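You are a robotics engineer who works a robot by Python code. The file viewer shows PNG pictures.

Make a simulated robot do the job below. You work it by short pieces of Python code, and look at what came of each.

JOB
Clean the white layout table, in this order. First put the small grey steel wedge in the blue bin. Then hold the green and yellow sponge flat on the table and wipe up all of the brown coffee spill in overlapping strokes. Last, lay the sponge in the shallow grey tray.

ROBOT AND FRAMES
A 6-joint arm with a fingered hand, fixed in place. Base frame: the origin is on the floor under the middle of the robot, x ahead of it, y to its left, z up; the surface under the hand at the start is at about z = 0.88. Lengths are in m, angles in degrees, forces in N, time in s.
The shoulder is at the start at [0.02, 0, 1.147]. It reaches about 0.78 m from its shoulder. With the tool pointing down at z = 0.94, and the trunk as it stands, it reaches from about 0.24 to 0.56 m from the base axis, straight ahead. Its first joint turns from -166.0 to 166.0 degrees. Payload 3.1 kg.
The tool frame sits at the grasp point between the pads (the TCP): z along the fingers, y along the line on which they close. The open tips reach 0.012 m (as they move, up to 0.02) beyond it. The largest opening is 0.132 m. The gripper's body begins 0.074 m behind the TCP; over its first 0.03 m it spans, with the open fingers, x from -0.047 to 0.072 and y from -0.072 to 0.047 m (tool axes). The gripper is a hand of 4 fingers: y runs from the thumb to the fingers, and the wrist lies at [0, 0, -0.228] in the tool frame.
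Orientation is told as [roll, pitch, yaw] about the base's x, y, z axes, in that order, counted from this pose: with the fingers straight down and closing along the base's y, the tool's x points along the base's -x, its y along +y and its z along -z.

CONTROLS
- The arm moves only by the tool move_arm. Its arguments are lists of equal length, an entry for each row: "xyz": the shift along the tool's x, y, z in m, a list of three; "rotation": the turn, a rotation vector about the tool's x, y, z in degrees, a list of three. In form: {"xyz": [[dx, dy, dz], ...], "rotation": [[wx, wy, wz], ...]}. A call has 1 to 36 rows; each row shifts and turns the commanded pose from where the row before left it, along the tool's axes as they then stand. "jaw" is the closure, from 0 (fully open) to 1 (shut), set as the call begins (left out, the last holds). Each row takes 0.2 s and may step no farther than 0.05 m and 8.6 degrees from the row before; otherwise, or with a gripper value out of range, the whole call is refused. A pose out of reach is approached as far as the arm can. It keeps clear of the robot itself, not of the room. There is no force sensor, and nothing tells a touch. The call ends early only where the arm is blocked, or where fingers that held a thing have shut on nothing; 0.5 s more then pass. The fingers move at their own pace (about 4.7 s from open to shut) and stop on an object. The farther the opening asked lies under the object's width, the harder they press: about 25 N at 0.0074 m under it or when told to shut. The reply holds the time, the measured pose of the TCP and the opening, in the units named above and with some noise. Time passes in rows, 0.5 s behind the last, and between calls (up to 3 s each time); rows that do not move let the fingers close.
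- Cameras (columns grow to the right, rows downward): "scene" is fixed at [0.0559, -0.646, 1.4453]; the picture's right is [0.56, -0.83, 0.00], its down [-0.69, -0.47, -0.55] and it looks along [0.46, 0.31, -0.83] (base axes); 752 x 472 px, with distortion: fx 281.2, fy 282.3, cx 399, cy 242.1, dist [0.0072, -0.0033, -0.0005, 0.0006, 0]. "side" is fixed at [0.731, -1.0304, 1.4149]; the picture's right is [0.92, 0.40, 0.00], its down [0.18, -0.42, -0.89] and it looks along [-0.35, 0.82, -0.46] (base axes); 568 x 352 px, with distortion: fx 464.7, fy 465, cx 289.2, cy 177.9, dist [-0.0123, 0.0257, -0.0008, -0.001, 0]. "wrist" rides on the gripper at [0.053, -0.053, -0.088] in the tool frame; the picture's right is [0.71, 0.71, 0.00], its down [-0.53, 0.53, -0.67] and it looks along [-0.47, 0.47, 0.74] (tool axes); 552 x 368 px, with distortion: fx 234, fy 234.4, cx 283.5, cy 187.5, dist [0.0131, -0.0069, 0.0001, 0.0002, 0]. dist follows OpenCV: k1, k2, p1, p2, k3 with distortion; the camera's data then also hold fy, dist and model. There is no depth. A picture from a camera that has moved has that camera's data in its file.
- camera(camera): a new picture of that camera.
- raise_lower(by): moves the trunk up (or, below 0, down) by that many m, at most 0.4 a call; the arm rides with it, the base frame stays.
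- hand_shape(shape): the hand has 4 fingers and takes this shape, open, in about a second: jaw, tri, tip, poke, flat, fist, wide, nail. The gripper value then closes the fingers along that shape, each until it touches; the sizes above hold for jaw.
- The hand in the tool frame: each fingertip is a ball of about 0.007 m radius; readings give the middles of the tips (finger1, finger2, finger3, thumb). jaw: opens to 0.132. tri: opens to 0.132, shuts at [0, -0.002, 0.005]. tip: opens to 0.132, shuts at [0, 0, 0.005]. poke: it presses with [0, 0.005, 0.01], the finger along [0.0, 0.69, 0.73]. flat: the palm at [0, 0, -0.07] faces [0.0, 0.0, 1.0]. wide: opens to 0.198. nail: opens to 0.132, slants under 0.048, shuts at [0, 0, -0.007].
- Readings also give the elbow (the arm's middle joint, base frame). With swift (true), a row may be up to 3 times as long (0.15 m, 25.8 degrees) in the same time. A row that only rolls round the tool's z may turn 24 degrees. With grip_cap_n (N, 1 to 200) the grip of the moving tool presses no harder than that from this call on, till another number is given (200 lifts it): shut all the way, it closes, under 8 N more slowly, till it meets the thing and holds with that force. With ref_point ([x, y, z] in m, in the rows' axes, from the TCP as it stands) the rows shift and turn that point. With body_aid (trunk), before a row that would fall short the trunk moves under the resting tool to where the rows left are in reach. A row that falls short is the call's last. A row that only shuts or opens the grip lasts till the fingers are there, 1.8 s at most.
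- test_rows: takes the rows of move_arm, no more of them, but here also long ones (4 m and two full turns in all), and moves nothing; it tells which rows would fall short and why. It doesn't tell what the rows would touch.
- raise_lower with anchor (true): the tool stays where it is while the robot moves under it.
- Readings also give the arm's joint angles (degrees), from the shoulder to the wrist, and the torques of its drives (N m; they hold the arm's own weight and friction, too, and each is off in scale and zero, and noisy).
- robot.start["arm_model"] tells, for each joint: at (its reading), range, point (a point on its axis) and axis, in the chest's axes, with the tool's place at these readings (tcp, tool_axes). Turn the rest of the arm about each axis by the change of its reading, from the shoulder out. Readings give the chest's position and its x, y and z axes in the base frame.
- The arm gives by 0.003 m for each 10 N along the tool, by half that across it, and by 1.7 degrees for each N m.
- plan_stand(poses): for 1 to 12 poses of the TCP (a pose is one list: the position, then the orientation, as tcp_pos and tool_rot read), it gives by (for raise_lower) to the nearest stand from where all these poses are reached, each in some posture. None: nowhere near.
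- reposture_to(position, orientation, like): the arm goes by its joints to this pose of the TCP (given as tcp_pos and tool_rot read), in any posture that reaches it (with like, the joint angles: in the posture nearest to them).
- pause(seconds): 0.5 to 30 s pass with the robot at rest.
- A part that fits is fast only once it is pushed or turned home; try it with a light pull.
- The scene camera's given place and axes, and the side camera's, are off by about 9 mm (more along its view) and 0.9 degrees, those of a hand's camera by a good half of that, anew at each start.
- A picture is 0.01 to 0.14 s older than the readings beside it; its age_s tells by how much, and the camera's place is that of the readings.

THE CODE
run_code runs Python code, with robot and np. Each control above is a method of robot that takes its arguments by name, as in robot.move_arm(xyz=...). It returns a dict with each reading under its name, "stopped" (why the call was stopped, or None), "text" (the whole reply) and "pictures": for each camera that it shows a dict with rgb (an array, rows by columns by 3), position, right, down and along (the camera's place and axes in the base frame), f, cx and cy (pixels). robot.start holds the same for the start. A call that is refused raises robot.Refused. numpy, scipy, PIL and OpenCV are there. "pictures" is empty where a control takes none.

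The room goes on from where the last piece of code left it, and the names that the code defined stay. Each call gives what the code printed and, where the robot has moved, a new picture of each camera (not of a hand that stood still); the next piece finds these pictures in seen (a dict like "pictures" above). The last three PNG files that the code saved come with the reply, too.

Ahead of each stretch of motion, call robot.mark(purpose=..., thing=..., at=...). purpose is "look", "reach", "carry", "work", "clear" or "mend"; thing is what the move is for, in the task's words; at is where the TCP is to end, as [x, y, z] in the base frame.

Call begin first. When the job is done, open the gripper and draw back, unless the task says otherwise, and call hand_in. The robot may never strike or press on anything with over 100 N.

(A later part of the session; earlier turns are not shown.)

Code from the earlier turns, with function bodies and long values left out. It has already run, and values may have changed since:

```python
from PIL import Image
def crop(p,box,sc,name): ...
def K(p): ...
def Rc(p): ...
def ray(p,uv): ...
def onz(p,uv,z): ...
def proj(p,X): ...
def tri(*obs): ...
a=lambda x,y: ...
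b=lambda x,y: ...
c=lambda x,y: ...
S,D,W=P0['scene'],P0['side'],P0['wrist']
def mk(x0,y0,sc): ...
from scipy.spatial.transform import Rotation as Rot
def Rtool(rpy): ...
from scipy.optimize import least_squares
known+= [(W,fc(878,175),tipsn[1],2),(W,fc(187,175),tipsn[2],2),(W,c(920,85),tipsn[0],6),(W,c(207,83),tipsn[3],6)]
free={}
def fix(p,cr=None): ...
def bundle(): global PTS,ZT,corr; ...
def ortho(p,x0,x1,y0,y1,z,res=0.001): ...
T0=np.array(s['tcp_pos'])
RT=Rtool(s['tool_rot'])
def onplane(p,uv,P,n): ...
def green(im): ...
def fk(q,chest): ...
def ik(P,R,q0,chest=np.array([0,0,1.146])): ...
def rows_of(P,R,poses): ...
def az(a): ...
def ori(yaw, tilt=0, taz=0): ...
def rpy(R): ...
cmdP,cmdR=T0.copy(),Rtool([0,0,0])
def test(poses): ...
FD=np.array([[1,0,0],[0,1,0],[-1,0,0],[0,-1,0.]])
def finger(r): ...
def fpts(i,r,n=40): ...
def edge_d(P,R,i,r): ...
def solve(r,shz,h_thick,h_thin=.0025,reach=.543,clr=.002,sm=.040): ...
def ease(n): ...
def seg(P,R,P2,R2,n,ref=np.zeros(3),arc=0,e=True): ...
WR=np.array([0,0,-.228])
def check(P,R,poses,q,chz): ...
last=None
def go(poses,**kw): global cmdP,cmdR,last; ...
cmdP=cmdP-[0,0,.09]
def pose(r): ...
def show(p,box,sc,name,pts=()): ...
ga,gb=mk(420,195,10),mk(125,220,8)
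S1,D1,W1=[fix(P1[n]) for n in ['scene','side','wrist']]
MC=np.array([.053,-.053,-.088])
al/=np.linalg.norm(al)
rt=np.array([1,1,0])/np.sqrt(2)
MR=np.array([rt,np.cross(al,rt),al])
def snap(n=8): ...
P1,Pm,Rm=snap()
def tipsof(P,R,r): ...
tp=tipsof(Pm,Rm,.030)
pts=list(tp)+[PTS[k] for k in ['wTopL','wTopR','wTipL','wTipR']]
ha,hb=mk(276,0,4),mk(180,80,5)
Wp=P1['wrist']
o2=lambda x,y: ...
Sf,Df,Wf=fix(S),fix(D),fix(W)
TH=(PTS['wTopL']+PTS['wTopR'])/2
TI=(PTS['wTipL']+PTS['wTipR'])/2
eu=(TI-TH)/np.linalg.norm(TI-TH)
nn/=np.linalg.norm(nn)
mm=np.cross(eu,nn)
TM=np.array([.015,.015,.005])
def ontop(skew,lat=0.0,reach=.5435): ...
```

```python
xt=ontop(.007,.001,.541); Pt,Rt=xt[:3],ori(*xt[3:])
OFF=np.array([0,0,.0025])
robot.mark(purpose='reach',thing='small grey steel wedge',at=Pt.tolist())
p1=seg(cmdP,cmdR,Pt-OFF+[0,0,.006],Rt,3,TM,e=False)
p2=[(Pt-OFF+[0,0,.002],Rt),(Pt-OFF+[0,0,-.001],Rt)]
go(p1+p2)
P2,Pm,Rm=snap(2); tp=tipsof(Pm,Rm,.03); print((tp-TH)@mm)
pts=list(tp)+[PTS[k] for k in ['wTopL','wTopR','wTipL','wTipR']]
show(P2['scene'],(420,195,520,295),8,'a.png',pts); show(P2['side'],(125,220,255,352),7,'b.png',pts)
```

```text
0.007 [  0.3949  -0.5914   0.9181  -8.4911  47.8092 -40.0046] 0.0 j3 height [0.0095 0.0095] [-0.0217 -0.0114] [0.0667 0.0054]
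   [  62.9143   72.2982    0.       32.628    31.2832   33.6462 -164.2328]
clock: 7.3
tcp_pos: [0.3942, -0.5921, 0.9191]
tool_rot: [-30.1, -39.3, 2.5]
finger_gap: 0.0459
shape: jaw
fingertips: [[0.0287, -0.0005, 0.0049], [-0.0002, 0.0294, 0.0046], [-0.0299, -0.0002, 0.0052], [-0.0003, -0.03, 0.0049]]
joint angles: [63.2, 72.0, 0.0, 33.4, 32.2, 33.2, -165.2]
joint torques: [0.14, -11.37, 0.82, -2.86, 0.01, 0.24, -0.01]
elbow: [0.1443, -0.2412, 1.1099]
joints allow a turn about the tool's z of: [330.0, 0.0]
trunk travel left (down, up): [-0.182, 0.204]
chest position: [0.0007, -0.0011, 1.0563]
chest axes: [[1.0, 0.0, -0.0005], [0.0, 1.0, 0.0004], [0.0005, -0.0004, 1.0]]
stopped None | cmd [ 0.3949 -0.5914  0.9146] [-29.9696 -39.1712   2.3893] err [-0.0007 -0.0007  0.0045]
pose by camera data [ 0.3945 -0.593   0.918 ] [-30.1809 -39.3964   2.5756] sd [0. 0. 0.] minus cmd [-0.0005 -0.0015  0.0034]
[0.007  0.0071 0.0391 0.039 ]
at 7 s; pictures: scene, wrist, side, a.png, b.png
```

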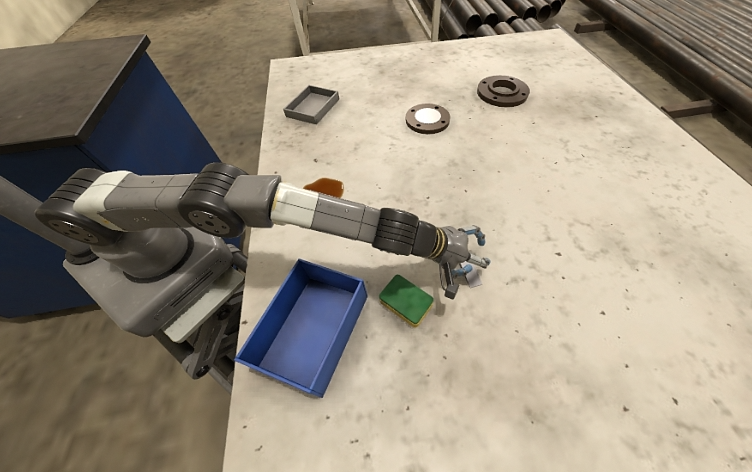

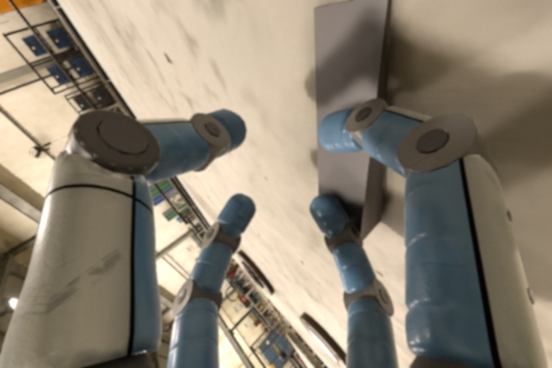

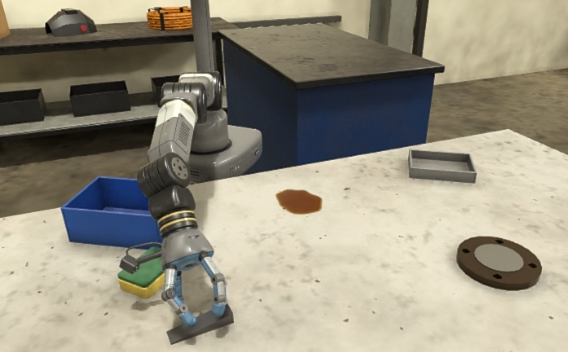

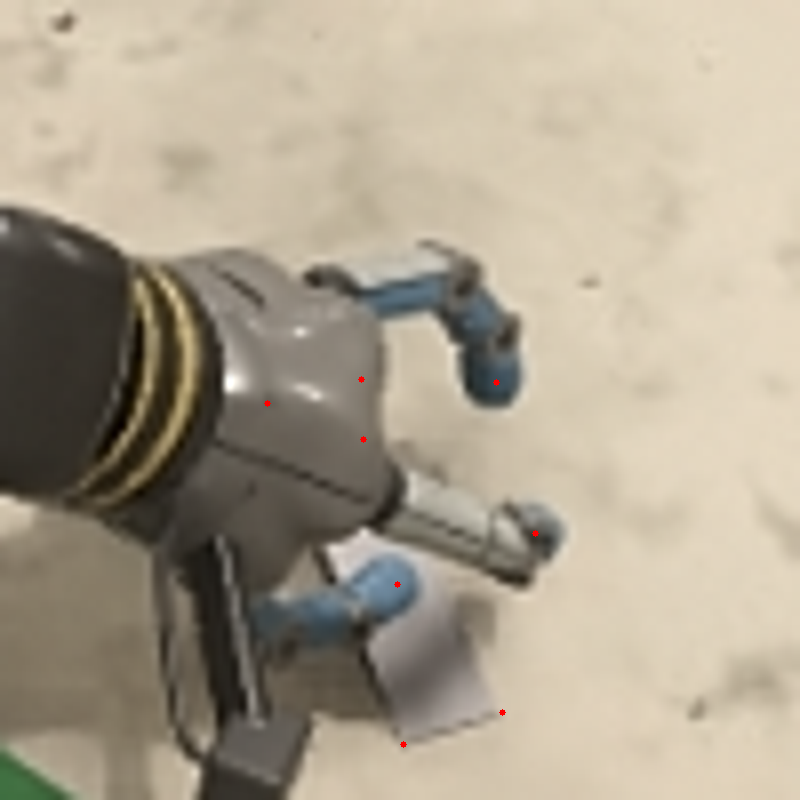

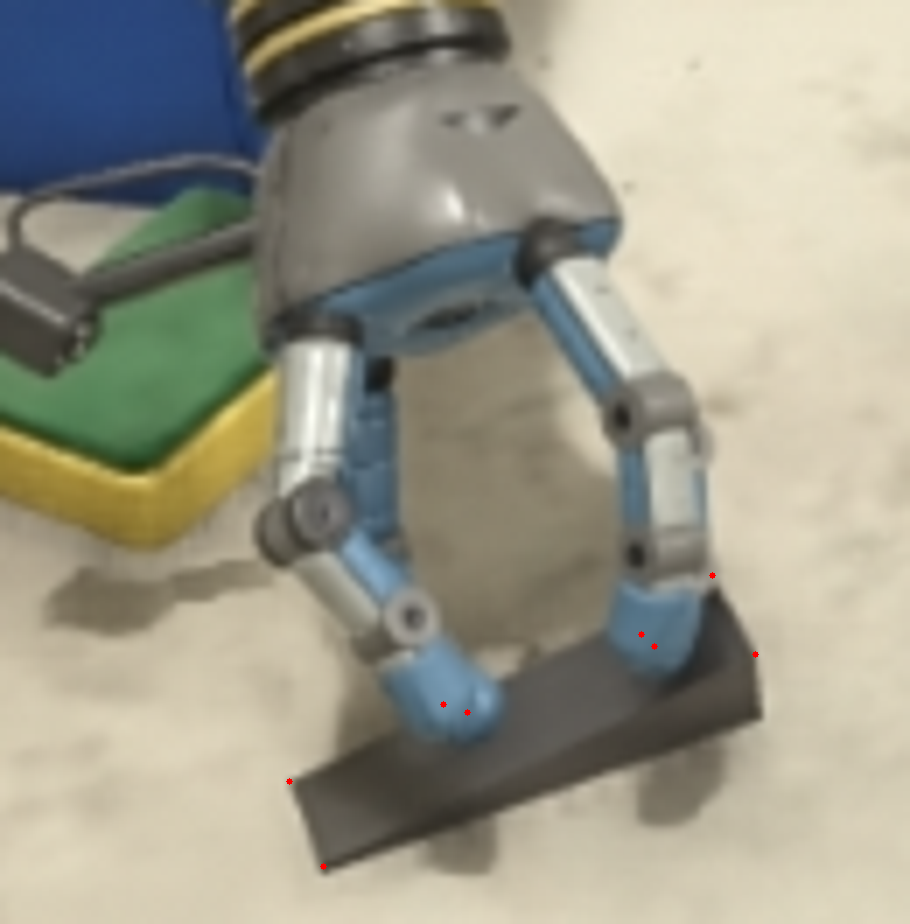

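```python
A0=cmdP+cmdR@TM; Rd0=cmdR.copy(); ul=Rd0@np.array([-1,1,0])/np.sqrt(2)
dvec=np.array([.368,-.405,0])-np.r_[A0[:2],0]; print(A0,dvec,ul)
def dragpose(t,press=.001,up=32,yaw=-14):
    R=Rot.from_euler('z',yaw*t,degrees=True).as_matrix()@Rot.from_rotvec(ul*np.radians(up*t)).as_matrix()@Rd0
    return A0+dvec*t-[0,0,press]-R@TM,R
full=[dragpose(t) for t in np.linspace(0,1,11)]
check(cmdP,cmdR,full,last['joint angles'],1.056)
for p,r in full[::2]: print('tilt',np.degrees(np.arccos(-r[2,2])).round(1),'cam',p+r@[.0715,-.0715,-.107],p+r@[.06,-.06,-.085])
if full[-1][1][2,2]<Rd0[2,2]:
    robot.mark(purpose='work',thing='small grey steel wedge',at=full[-1][0].tolist())
    go([dragpose(t) for t in [0.005,.03,.08,.15,.22,.28]])
```

```text
[ 0.3903 -0.5811  0.896 ] [-0.0223  0.1761  0.    ] [0.7451 0.6442 0.1728]
rows 11 max step 0.017161563786300533 3.2636305895064033
[ 0.3949 -0.5914  0.9136] [  63   73    0   33   32   33 -165] 0.0 0.5422
[ 0.3932 -0.5747  0.913 ] [  62   68    0   41   29   32 -162] 0.0 0.5343
[ 0.3914 -0.5579  0.9123] [  61   64    0   47   25   32 -157] 0.0 0.5273
[ 0.3895 -0.5411  0.9116] [  60   61    0   51   22   33 -153] 0.0 0.521
[ 0.3876 -0.5243  0.9108] [  59   58    0   55   19   34 -148] 0.0 0.5155
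[ 0.3857 -0.5075  0.91  ] [  57   56    0   58   16   36 -144] 0.0 0.5105
[ 0.3837 -0.4906  0.9091] [  56   54    0   60   13   38 -140] 0.0 0.5061
[ 0.3816 -0.4738  0.9081] [  55   53    0   62   12   40 -137] 0.0 0.502
[ 0.3795 -0.4569  0.9072] [  54   51    0   64   10   43 -133] 0.0 0.4984
[ 0.3773 -0.4399  0.9062] [  54   50    0   66    9   45 -131] 0.0 0.495
[ 0.3751 -0.4229  0.9051] [  53   49    0   67    9   47 -128] 0.0 0.4917
tilt 47.8 cam [ 0.2589 -0.6056  0.968 ] [ 0.2835 -0.6056  0.956 ]
tilt 41.6 cam [ 0.259  -0.5731  0.9748] [ 0.2827 -0.5727  0.9612]
tilt 35.5 cam [ 0.2591 -0.5415  0.9805] [ 0.2819 -0.5405  0.9654]
tilt 29.4 cam [ 0.259  -0.5107  0.9848] [ 0.2809 -0.509   0.9685]
tilt 23.5 cam [ 0.2586 -0.4807  0.9878] [ 0.2796 -0.478   0.9705]
tilt 17.9 cam [ 0.2578 -0.4512  0.9895] [ 0.2779 -0.4474  0.9713]
clock: 8.9
tcp_pos: [0.3905, -0.5433, 0.914]
tool_rot: [-21.3, -33.5, -4.9]
finger_gap: 0.0469
shape: jaw
fingertips: [[0.0307, 0.0002, 0.0056], [-0.0002, 0.0317, 0.0057], [-0.0299, -0.0002, 0.0052], [-0.0003, -0.03, 0.0049]]
joint angles: [60.1, 61.3, 0.0, 50.4, 23.1, 33.1, -154.1]
joint torques: [0.43, -12.86, 0.83, -4.86, 0.02, -0.23, 0.06]
elbow: [0.1464, -0.2242, 1.1604]
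joints allow a turn about the tool's z of: [320.0, -20.0]
trunk travel left (down, up): [-0.182, 0.204]
chest position: [0.001, -0.0011, 1.0562]
chest axes: [[1.0, 0.0001, -0.0009], [-0.0001, 1.0, 0.0004], [0.0009, -0.0004, 1.0]]
stopped None | cmd [ 0.3899 -0.5445  0.9117] [-21.6004 -33.4673  -4.9482] err [0.0006 0.0012 0.0023]
at 9 s; pictures: scene, wrist, side
```

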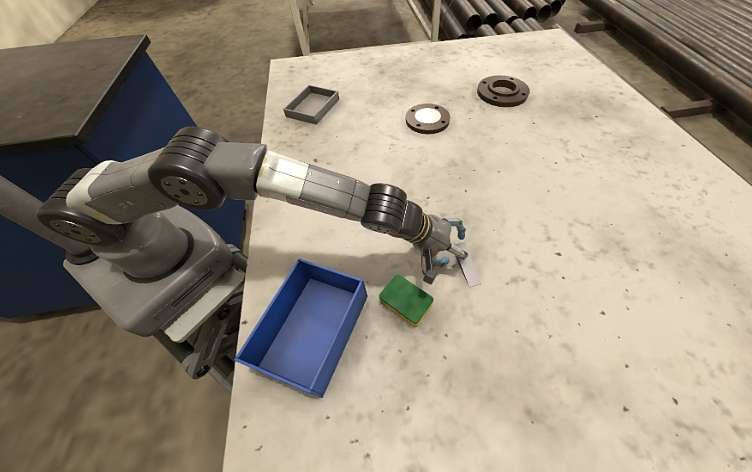

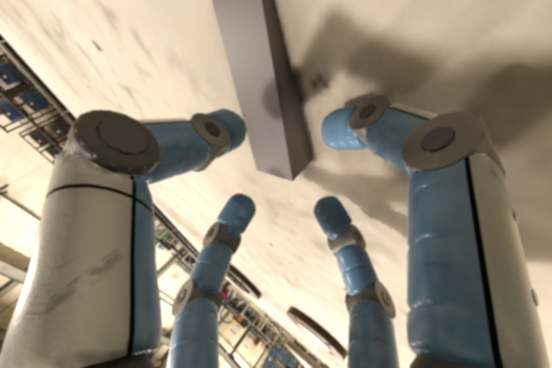

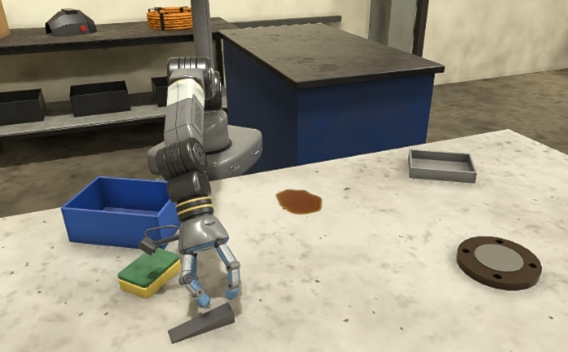

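```python
P3,Pm,Rm=snap(2); tp=Pm+np.array(last['fingertips'])@Rm.T; print(tp)
pts=list(tp)+[PTS[k] for k in ['wTopL','wTopR','wTipL','wTipR']]
show(P3['scene'],(410,205,500,295),10,'a.png',pts); show(P3['side'],(155,270,250,352),12,'b.png',pts); show(P3['wrist'],(160,0,420,260),4,'c.png',pts)
```

```text
pose by camera data [ 0.3901 -0.5451  0.9139] [-21.4142 -33.578   -4.8374] sd [0. 0. 0.] minus cmd [ 0.0001 -0.0006  0.0022]
[[ 0.3673 -0.545   0.8926]
 [ 0.4018 -0.5186  0.9   ]
 [ 0.4173 -0.5495  0.9265]
 [ 0.3843 -0.5744  0.9194]]
at 9 s; pictures: a.png, b.png, c.png
```

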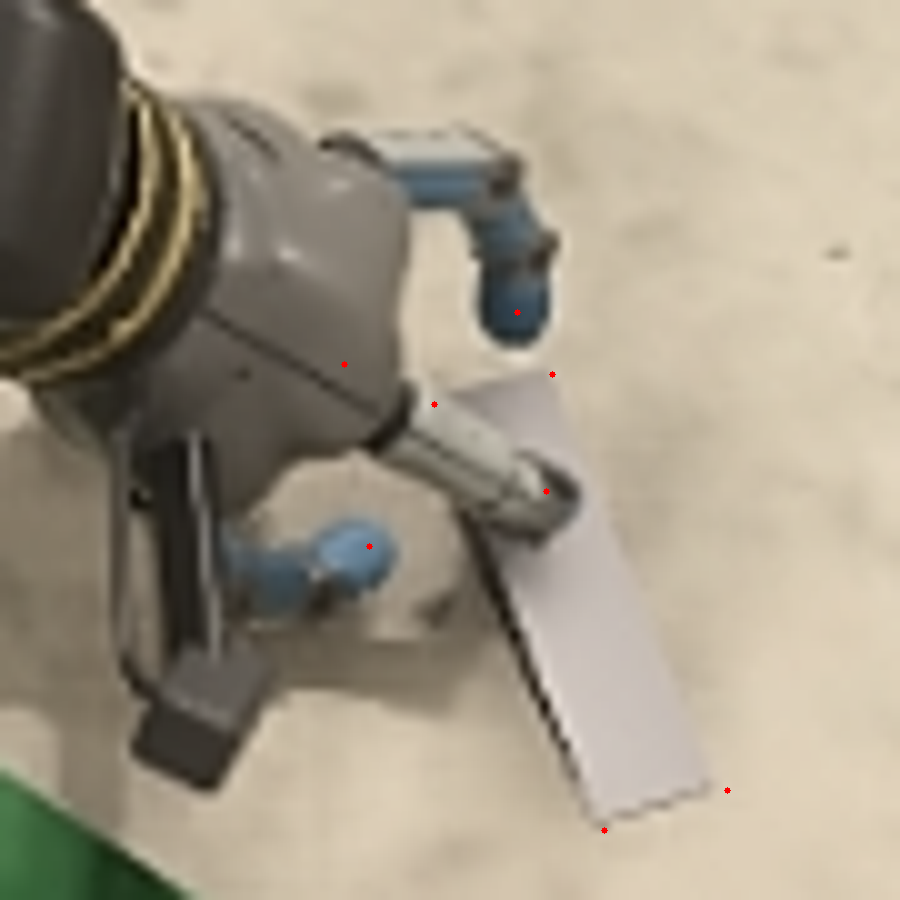

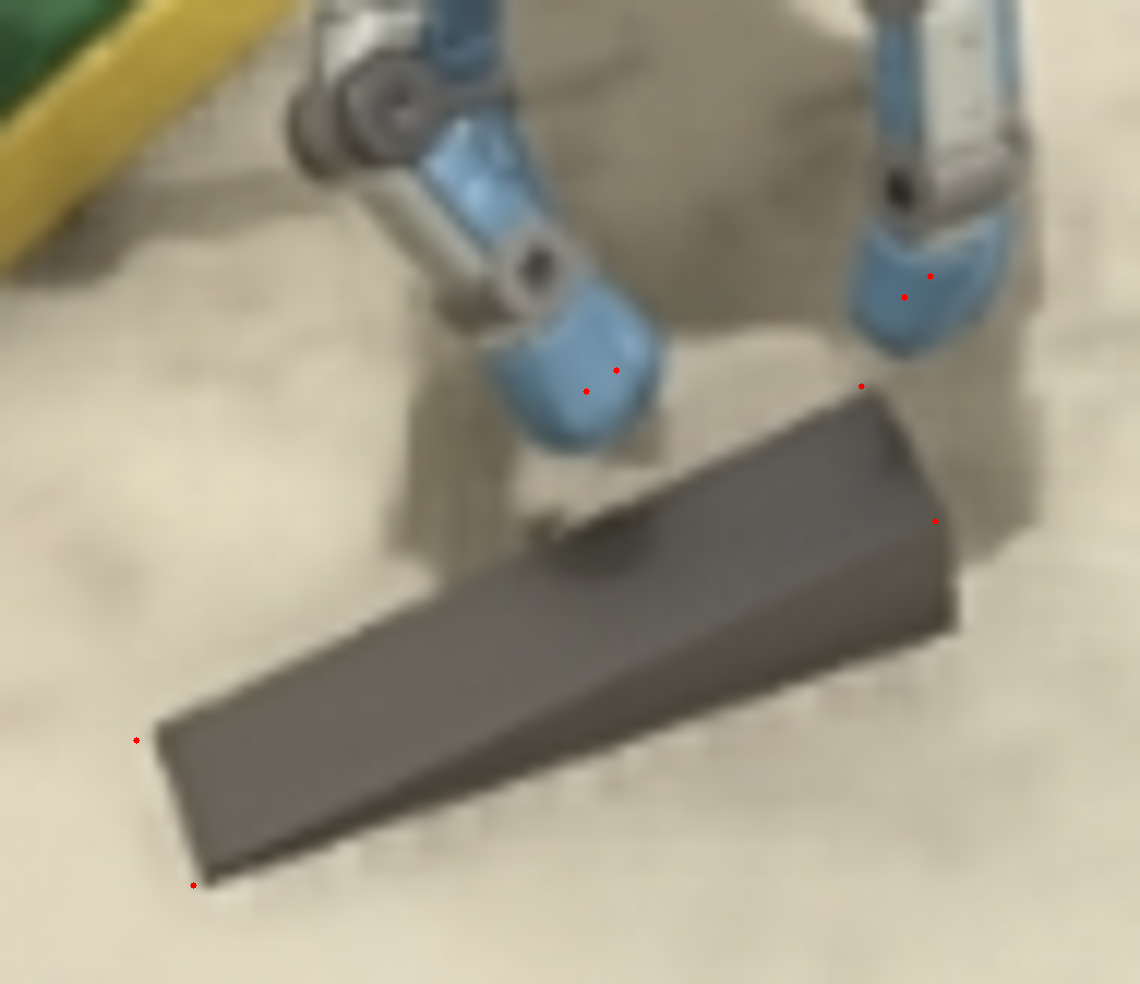

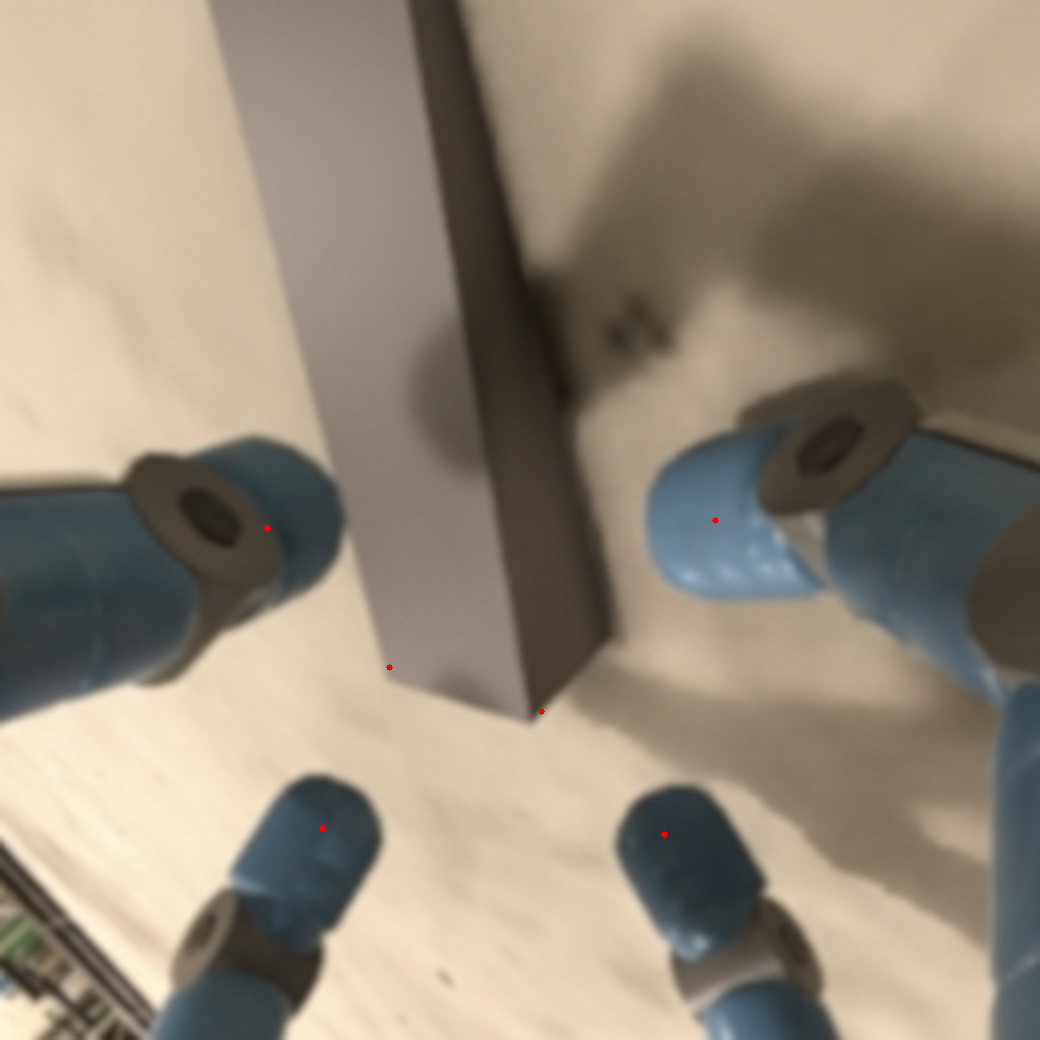

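```python
ia,ib,ic=mk(410,205,10),mk(155,270,12),mk(160,0,4)
S3,D3,W3=[fix(P3[n]) for n in ['scene','side','wrist']]
cTL=tri((D3,ib(874,385)),(W3,ic(531,722))); cTR=tri((S3,ia(548,369)),(D3,ib(946,518)),(W3,ic(387,679)))
cIL=tri((S3,ia(598,826)),(D3,ib(152,728))); cIR=tri((S3,ia(718,785)),(D3,ib(203,876)))
print(cTL,cTR,cIL,cIR,onz(W3,ic(613,637),ZT),sep='\n')
E0,E1=cTR[0],cIR[0].copy(); E1[2]=ZT+.0025; eu=(E1-E0)/np.linalg.norm(E1-E0)
def finger(r): return np.array([[r,-.078],[r,-.035],[r,-.008],[r,.012]])
for h in [.003,.005]: xr=solve(.034,1.056,h,h_thin=.002,reach=.542,clr=.002,sm=.040)
xr=solve(.034,1.056,.004,h_thin=.002,reach=.542,clr=.002,sm=.040)
Ppre,Rr=xr[:3]+[0,0,.024]-OFF,ori(*xr[3:])
path=[(cmdP+[0,0,.008],cmdR)]+seg(cmdP+[0,0,.022],cmdR,Ppre,Rr,6,arc=.003)
check(cmdP,cmdR,path,last['joint angles'],1.056)
for p,r in path: print(tipsof(p+OFF,r,.03)[:2].ravel(), (p+OFF+(FD[:2]*.044+[0,0,-.010])@r.T)[:,2])
```

```text
(array([ 0.4059, -0.5405,  0.9002]), [0.0001, 0.0001])
(array([ 0.4266, -0.5581,  0.8999]), [0.0006, 0.0004, 0.0006])
(array([ 0.3408, -0.6159,  0.8811]), [0.0006, 0.0006])
(array([ 0.3626, -0.6336,  0.8819]), [0.0001, 0.0001])
[ 0.4084 -0.5399  0.8792]
r 0.034 shz 1.056 h 0.003 [  0.4158  -0.6086   0.9153  -9.0978  54.3707 -52.6316] 0.0
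   (np.float64(0.015018848469165772), array([ 0.3482, -0.4882,  0.8002]), np.float64(0.026074999999999956), array([ 0.4331, -0.5906,  0.8892]))
   (np.float64(0.06498115209329619), array([ 0.3312, -0.4771,  0.814 ]), np.float64(0.012500000000000004), array([ 0.3944, -0.6192,  0.8882]))
   (array([  58.3172,   74.586 ,   -0.    ,   32.9574,   14.3696,   18.7811,
       -150.5333]), np.float64(0.00027712739291834186))
r 0.034 shz 1.056 h 0.005 [  0.4153  -0.6074   0.9163  -7.1104  54.8763 -47.7355] 0.0
   (np.float64(0.015475393970273811), array([ 0.3544, -0.4923,  0.795 ]), np.float64(0.022699999999999974), array([ 0.4325, -0.5878,  0.8912]))
   (np.float64(0.06452460359828363), array([ 0.3147, -0.4662,  0.8268]), np.float64(0.01299999999999998), array([ 0.3956, -0.6185,  0.8882]))
   (array([  59.9714,   74.6434,   -0.    ,   32.98  ,   29.3944,   20.6056,
       -165.5872]), np.float64(0.0007916997166849166))
r 0.034 shz 1.056 h 0.004 [  0.4156  -0.608    0.9158  -8.0837  54.5229 -50.156 ] 0.0
   (np.float64(0.015193759946601725), array([ 0.3216, -0.4708,  0.8215]), np.float64(0.024724999999999976), array([ 0.4328, -0.5892,  0.8902]))
   (np.float64(0.064806240133151), array([ 0.3393, -0.4825,  0.8075]), np.float64(0.012500000000000011), array([ 0.395 , -0.6188,  0.8882]))
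   (array([  59.1488,   74.5797,   -0.    ,   32.9697,   22.1555,   19.6271,
       -158.35  ]), np.float64(0.0005284163962694482))
rows 7 max step 0.016819992584035784 3.934436663110905
[ 0.3899 -0.5445  0.9197] [  60   61    0   50   22   34 -153] 0.0 0.5228
[ 0.3925 -0.5509  0.935 ] [  60   60    0   48   21   34 -152] 0.0 0.5253
[ 0.3971 -0.5623  0.937 ] [  60   62    0   46   21   31 -153] 0.0 0.5278
[ 0.4028 -0.5762  0.9385] [  59   64    0   44   21   28 -154] 0.0 0.5313
[ 0.4084 -0.5901  0.9386] [  59   67    0   40   21   25 -155] 0.0 0.5355
[ 0.413  -0.6015  0.9378] [  59   70    0   36   20   23 -156] 0.0 0.5395
[ 0.4156 -0.608   0.9373] [  59   72    0   33   20   22 -156] 0.0 0.5421
[ 0.3674 -0.5444  0.9018  0.4008 -0.5192  0.9091] [0.9057 0.9165]
[ 0.3701 -0.5514  0.917   0.4035 -0.5261  0.9237] [0.9205 0.9305]
[ 0.375  -0.564   0.9187  0.4084 -0.5384  0.9245] [0.9217 0.9302]
[ 0.3809 -0.5792  0.92    0.4143 -0.5533  0.9246] [0.9221 0.9289]
[ 0.3869 -0.5944  0.92    0.4202 -0.5684  0.9234] [0.9213 0.9263]
[ 0.3917 -0.607   0.9193  0.4251 -0.5808  0.9216] [0.9199 0.9233]
[ 0.3945 -0.6141  0.9187  0.4278 -0.5879  0.9205] [0.919  0.9216]
at 9 s; pictures: none, as the robot has not moved
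```

```python
robot.mark(purpose='mend',thing='small grey steel wedge',at=xr[:3].tolist())
go(path)
last=robot.hand_shape(shape='flat'); print(last['text'])
P4,Pm,Rm=snap(2); tp=Pm+np.array(last['fingertips'])@Rm.T; print(tp)
pts=list(tp)+[cTL[0],cTR[0],cIL[0],cIR[0]]
show(P4['scene'],(420,195,520,295),8,'a.png',pts); show(P4['side'],(125,220,255,352),7,'b.png',pts)
```

```text
clock: 10.6
tcp_pos: [0.4166, -0.61, 0.9397]
tool_rot: [-43.0, -36.9, 7.1]
finger_gap: 0.0463
shape: jaw
fingertips: [[0.0302, -0.0012, 0.0049], [-0.0002, 0.0301, 0.0058], [-0.0299, -0.0002, 0.0052], [-0.0003, -0.03, 0.0049]]
joint angles: [59.4, 72.2, 0.0, 32.3, 19.7, 22.8, -155.9]
joint torques: [0.29, -14.7, 0.86, -4.67, 0.13, -0.53, -0.04]
elbow: [0.1576, -0.2325, 1.1074]
joints allow a turn about the tool's z of: [330.0, -10.0]
trunk travel left (down, up): [-0.182, 0.204]
chest position: [0.0012, -0.0015, 1.0562]
chest axes: [[1.0, 0.0, -0.001], [0.0, 1.0, 0.0008], [0.001, -0.0008, 1.0]]
stopped None | cmd [ 0.4156 -0.608   0.9373] [-43.2344 -37.1922   7.1053] err [ 0.001  -0.002   0.0024]
clock: 11.5
tcp_pos: [0.4166, -0.6098, 0.9399]
tool_rot: [-43.0, -37.0, 7.1]
finger_gap: 0.0001
shape: flat
fingertips: [[0.0209, 0.0001, 0.0123], [0.0007, 0.0235, 0.0128], [-0.0195, 0.0009, 0.0124], [-0.0003, 0.0188, -0.0036]]
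joint angles: [59.4, 72.1, 0.0, 32.5, 19.8, 22.7, -156.0]
joint torques: [0.34, -14.19, 0.95, -4.93, 0.05, -0.44, 0.03]
elbow: [0.1576, -0.2325, 1.1074]
trunk travel left (down, up): [-0.182, 0.204]
chest position: [0.0011, -0.0014, 1.0562]
chest axes: [[1.0, 0.0, -0.0009], [0.0, 1.0, 0.0007], [0.0009, -0.0007, 1.0]]
pose by camera data [ 0.4142 -0.6096  0.9396] [-43.0709 -36.9387   7.158 ] sd [0. 0. 0.] minus cmd [-0.0014 -0.0016  0.0024]
[[ 0.4041 -0.6193  0.9198]
 [ 0.4277 -0.5994  0.9189]
 [ 0.4364 -0.6147  0.9436]
 [ 0.4185 -0.5927  0.9317]]
at 12 s; pictures: scene, wrist, side, a.png, b.png
```

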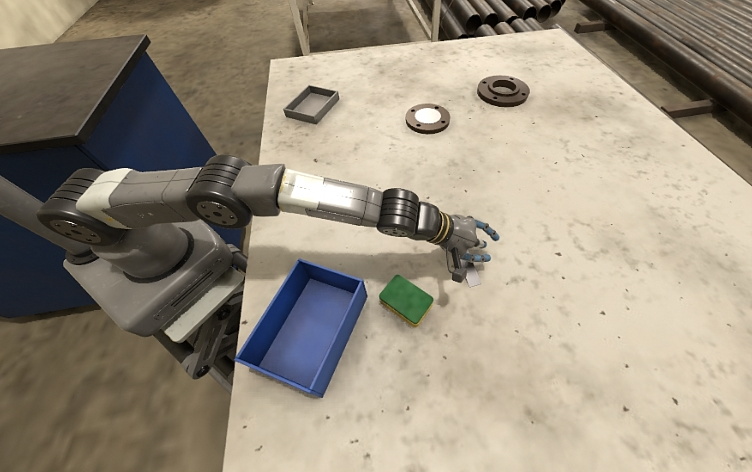

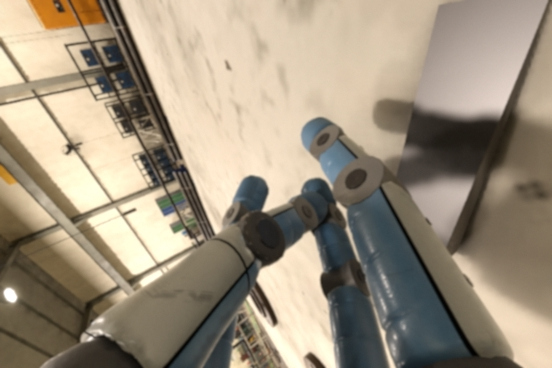

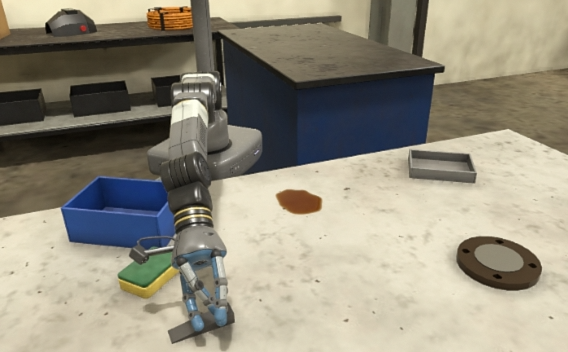

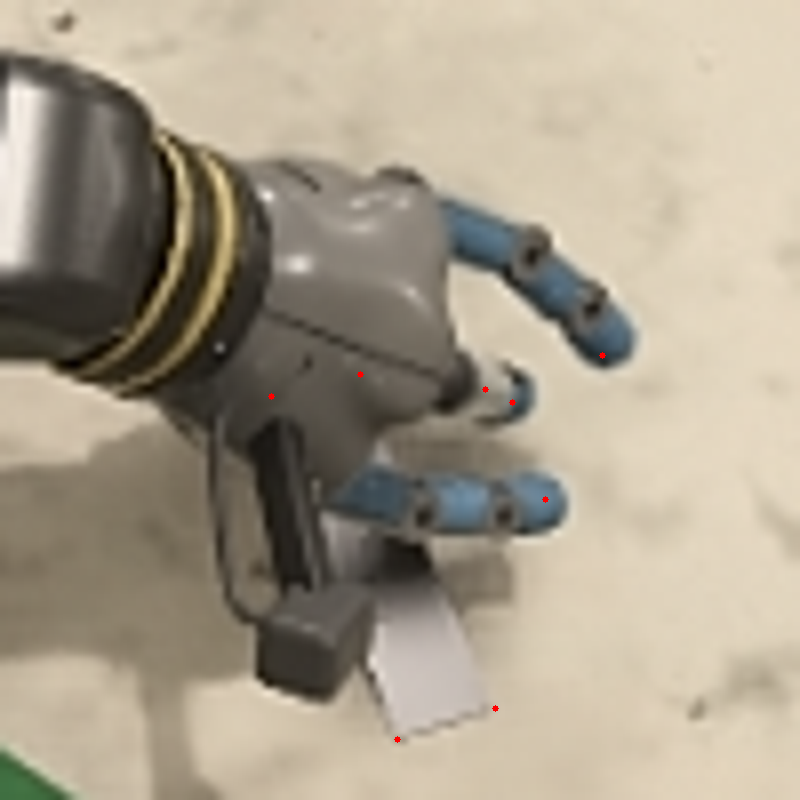

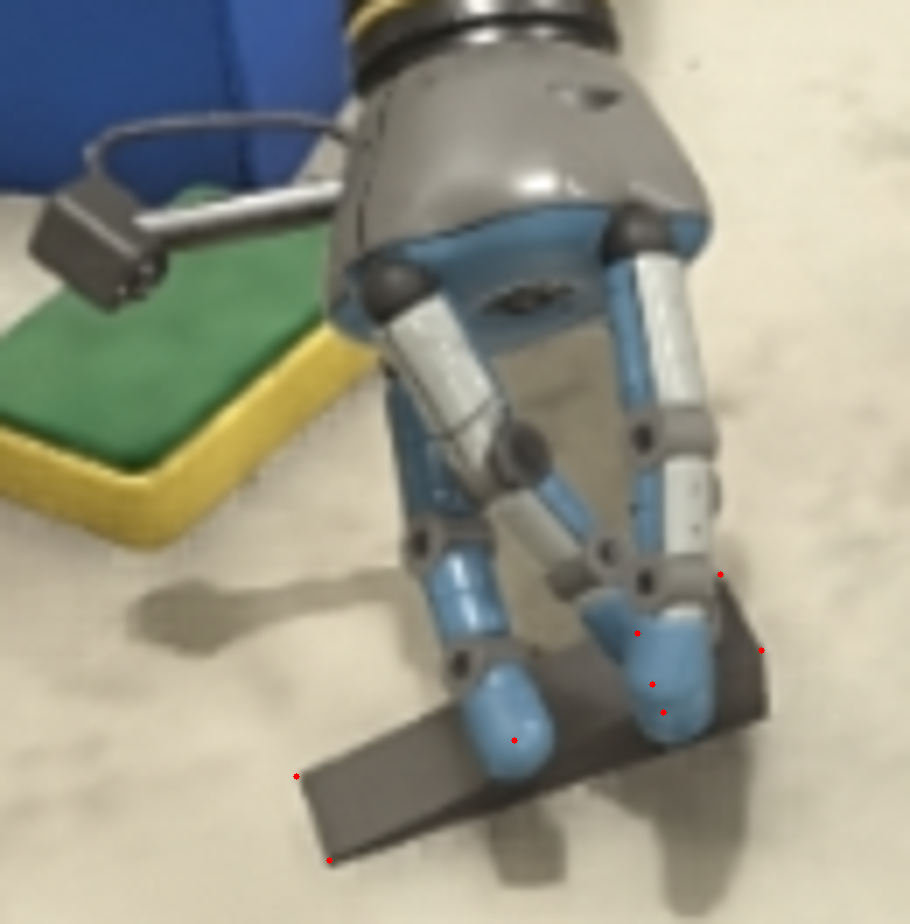

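```python
S4,D4,W4=[fix(P4[n]) for n in ['scene','side','wrist']]; ja=mk(420,195,8)
for nm,p,uv in [('w f1j2',W4,(356,179)),('w f1j3',W4,(322,139)),('f1j2',S4,ja(423,515)),('f1j3',S4,ja(503,515)),('f3j2',S4,ja(531,250)),('f3j3',S4,ja(591,305))]:
    X=onplane(p,uv,Pm+Rm@[0,-.008,0],Rm[:,1]); print(nm,Rm.T@(X-Pm))
def finger(r): return np.array([[.035,-.074],[.0315,-.034],[.0265,-.007],[.021,.0124]])
def fpts(i,r,n=40):
    f=finger(r)+(np.array([[0,0],[.001,0],[.002,0],[.0025,.0004]]) if i==1 else 0); t=np.linspace(0,3,3*n+1)
    return np.interp(t,range(4),f[:,0])[:,None]*FD[i]+np.interp(t,range(4),f[:,1])[:,None]*[0,0,1]
for h,h2 in [(.003,.003),(.005,.004),(.006,.005)]: xr=solve(0,1.056,h,h_thin=h2,reach=.5435,clr=.001,sm=.040)
```

```text
w f1j2 [ 0.0333 -0.008  -0.0336]
w f1j3 [ 0.0271 -0.008  -0.0072]
f1j2 [ 0.0338 -0.008  -0.0357]
f1j3 [ 0.0276 -0.008  -0.009 ]
f3j2 [-0.0367 -0.008  -0.036 ]
f3j3 [-0.0298 -0.008  -0.0088]
r 0 shz 1.056 h 0.003 [  0.4117  -0.609    0.9093 -14.4332  52.6826 -55.6634] 0.0
   (np.float64(0.019460386005276317), array([ 0.276 , -0.4401,  0.8545]), np.float64(0.029261247837370167), array([ 0.4268, -0.5997,  0.8892]))
   (np.float64(0.06053961399531948), array([ 0.1933, -0.3818,  0.9038]), np.float64(0.016635772637602412), array([ 0.4005, -0.6171,  0.8892]))
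   (array([  57.6578,   75.6465,    0.    ,   30.9286,    4.3595,   20.8256,
       -136.5602]), np.float64(0.00012828704321805035))
r 0 shz 1.056 h 0.005 [  0.4106  -0.6064   0.9108 -12.6002  51.9585 -51.5061] 0.0
   (np.float64(0.02024210458648733), array([ 0.267 , -0.4339,  0.8605]), np.float64(0.024498622410249853), array([ 0.4255, -0.5958,  0.8912]))
   (np.float64(0.05975789541276392), array([ 0.2211, -0.4018,  0.8886]), np.float64(0.014115201025844435), array([ 0.4001, -0.6144,  0.8902]))
   (array([  58.9771,   75.239 ,    0.    ,   30.9599,   15.2121,   22.8145,
       -147.642 ]), np.float64(0.00017840012668021618))
r 0 shz 1.056 h 0.006 [  0.4092  -0.6049   0.9118 -12.9512  51.0958 -51.8114] 0.0
   (np.float64(0.020641411220252877), array([ 0.2875, -0.4479,  0.8466]), np.float64(0.021779864554216165), array([ 0.4241, -0.5942,  0.8922]))
   (np.float64(0.059358588693383646), array([ 0.2193, -0.4005,  0.8897]), np.float64(0.011594629414086536), array([ 0.3985, -0.6126,  0.8912]))
   (array([  58.8894,   74.8462,    0.    ,   30.9674,   13.5848,   23.9149,
       -145.8199]), np.float64(0.0001242108304483085))
at 12 s; pictures: none, as the robot has not moved
```

```python
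def finger(r): return np.array([[.035,-.074],[.0338,-.0345],[.0275,-.0078],[.021,.0124]])
xr=solve(0,1.056,.005,h_thin=.0035,reach=.542,clr=.001,sm=.040)
Ph,Rh=xr[:3]-OFF,ori(*xr[3:])
TF=np.array([.0105,.0118,.0126]); A0=Ph+Rh@TF; ul=Rh@np.array([-.021,.0235,.0004]); ul/=np.linalg.norm(ul)
def rake(d,up,yaw):
    R=Rot.from_euler('z',yaw,degrees=True).as_matrix()@Rot.from_rotvec(ul*np.radians(up)).as_matrix()@Rh
    return A0+d-R@TF,R
d1=az(112)*.045
path=seg(cmdP,cmdR,Ph,Rh,4)+[(Ph,Rh)]+[rake(d1*t,7*t,-5*t) for t in ease(6)]
check(cmdP,cmdR,path[3::2],last['joint angles'],1.056)
robot.mark(purpose='work',thing='small grey steel wedge',at=path[-1][0].tolist())
go(path,jaw=0)
```

```text
r 0 shz 1.056 h 0.005 [  0.412   -0.6087   0.9104 -12.5112  53.9528 -50.3978] 0.0
   (np.float64(0.019088504644285038), array([ 0.212 , -0.3953,  0.8938]), np.float64(0.02824148101640556), array([ 0.4275, -0.5983,  0.8912]))
   (np.float64(0.06089263017454492), array([ 0.156 , -0.3545,  0.9219]), np.float64(0.01803703204521188), array([ 0.4022, -0.6171,  0.8897]))
   (array([  59.409 ,   74.9501,    0.    ,   32.9644,   21.8319,   19.8067,
       -153.9167]), np.float64(0.0004473486675384109))
rows 4 max step 0.0295499391612088 4.368717378603126
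[ 0.412  -0.6087  0.9079] [  59   75    0   33   22   20 -154] 0.0 0.5421
[ 0.4104 -0.6046  0.9079] [  59   73    0   36   21   19 -153] 0.0 0.5391
[ 0.4042 -0.5887  0.908 ] [  58   68    0   46   15   17 -146] 0.0 0.5283
[ 0.398  -0.5728  0.9079] [  57   63    0   53    7   16 -137] 0.0 0.5184
clock: 14.2
tcp_pos: [0.3951, -0.5694, 0.9104]
tool_rot: [-33.1, -35.7, -6.5]
finger_gap: 0.1257
shape: flat
fingertips: [[0.0153, 0.0003, 0.0118], [0.0007, 0.0235, 0.0128], [-0.0181, 0.0004, 0.0129], [-0.0003, 0.0188, -0.0046]]
joint angles: [57.2, 61.8, 0.0, 54.7, 6.6, 16.5, -135.3]
joint torques: [0.35, -11.74, 0.88, -3.9, -0.05, 0.08, 0.02]
elbow: [0.1583, -0.216, 1.1596]
joints allow a turn about the tool's z of: [310.0, -40.0]
trunk travel left (down, up): [-0.182, 0.204]
chest position: [0.001, -0.0013, 1.0562]
chest axes: [[1.0, 0.0, -0.0009], [0.0, 1.0, 0.0005], [0.0009, -0.0005, 1.0]]
stopped None | cmd [ 0.3964 -0.5688  0.9079] [-33.0388 -35.5134  -6.5115] err [-0.0013 -0.0006  0.0025]
at 14 s; pictures: scene, wrist, side
```

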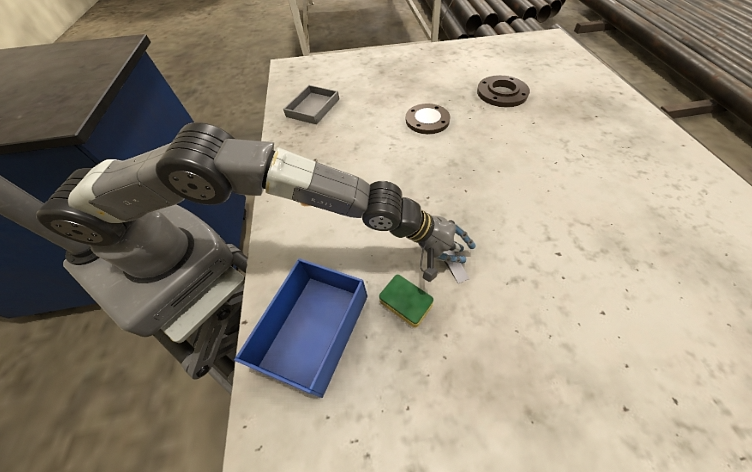

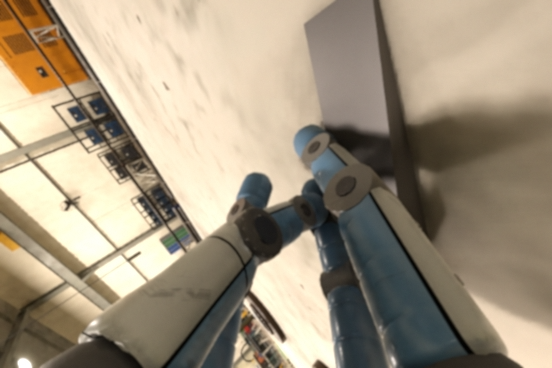

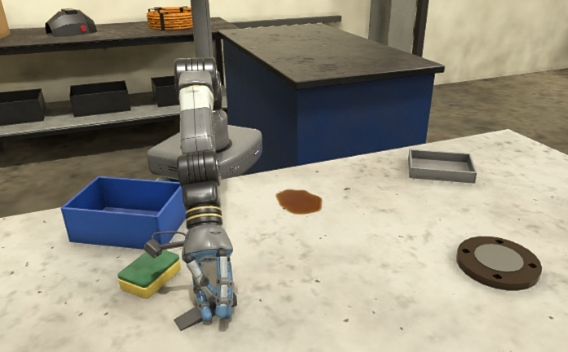

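```python
P5,Pm,Rm=snap(2); Pm=(Pm+last['tcp_pos'])/2; tp=Pm+np.array(last['fingertips'])@Rm.T; print(tp)
S5,D5,W5=[fix(P5[n]) for n in ['scene','side','wrist']]
print('tip far',onz(W5,(304.5,24),ZT+.0025),'near bottom edge',onz(W5,(379,0),ZT),onz(W5,(427,232),ZT))
show(P5['scene'],(400,200,490,290),10,'a.png',tp); show(P5['side'],(155,260,250,342),12,'b.png',tp); show(P5['wrist'],(220,0,480,260),4,'c.png',tp)
```

```text
pose by camera data [ 0.3964 -0.5692  0.9123] [-33.0126 -35.7946  -6.4923] sd [0. 0. 0.] minus cmd [ 0.     -0.0005  0.0044]
[[ 0.3886 -0.5747  0.8943]
 [ 0.4103 -0.5582  0.8919]
 [ 0.416  -0.5784  0.913 ]
 [ 0.4018 -0.5516  0.9064]]
tip far [ 0.361  -0.607   0.8817] near bottom edge [ 0.3408 -0.5875  0.8792] [ 0.386  -0.5139  0.8792]
at 14 s; pictures: a.png, b.png, c.png
```

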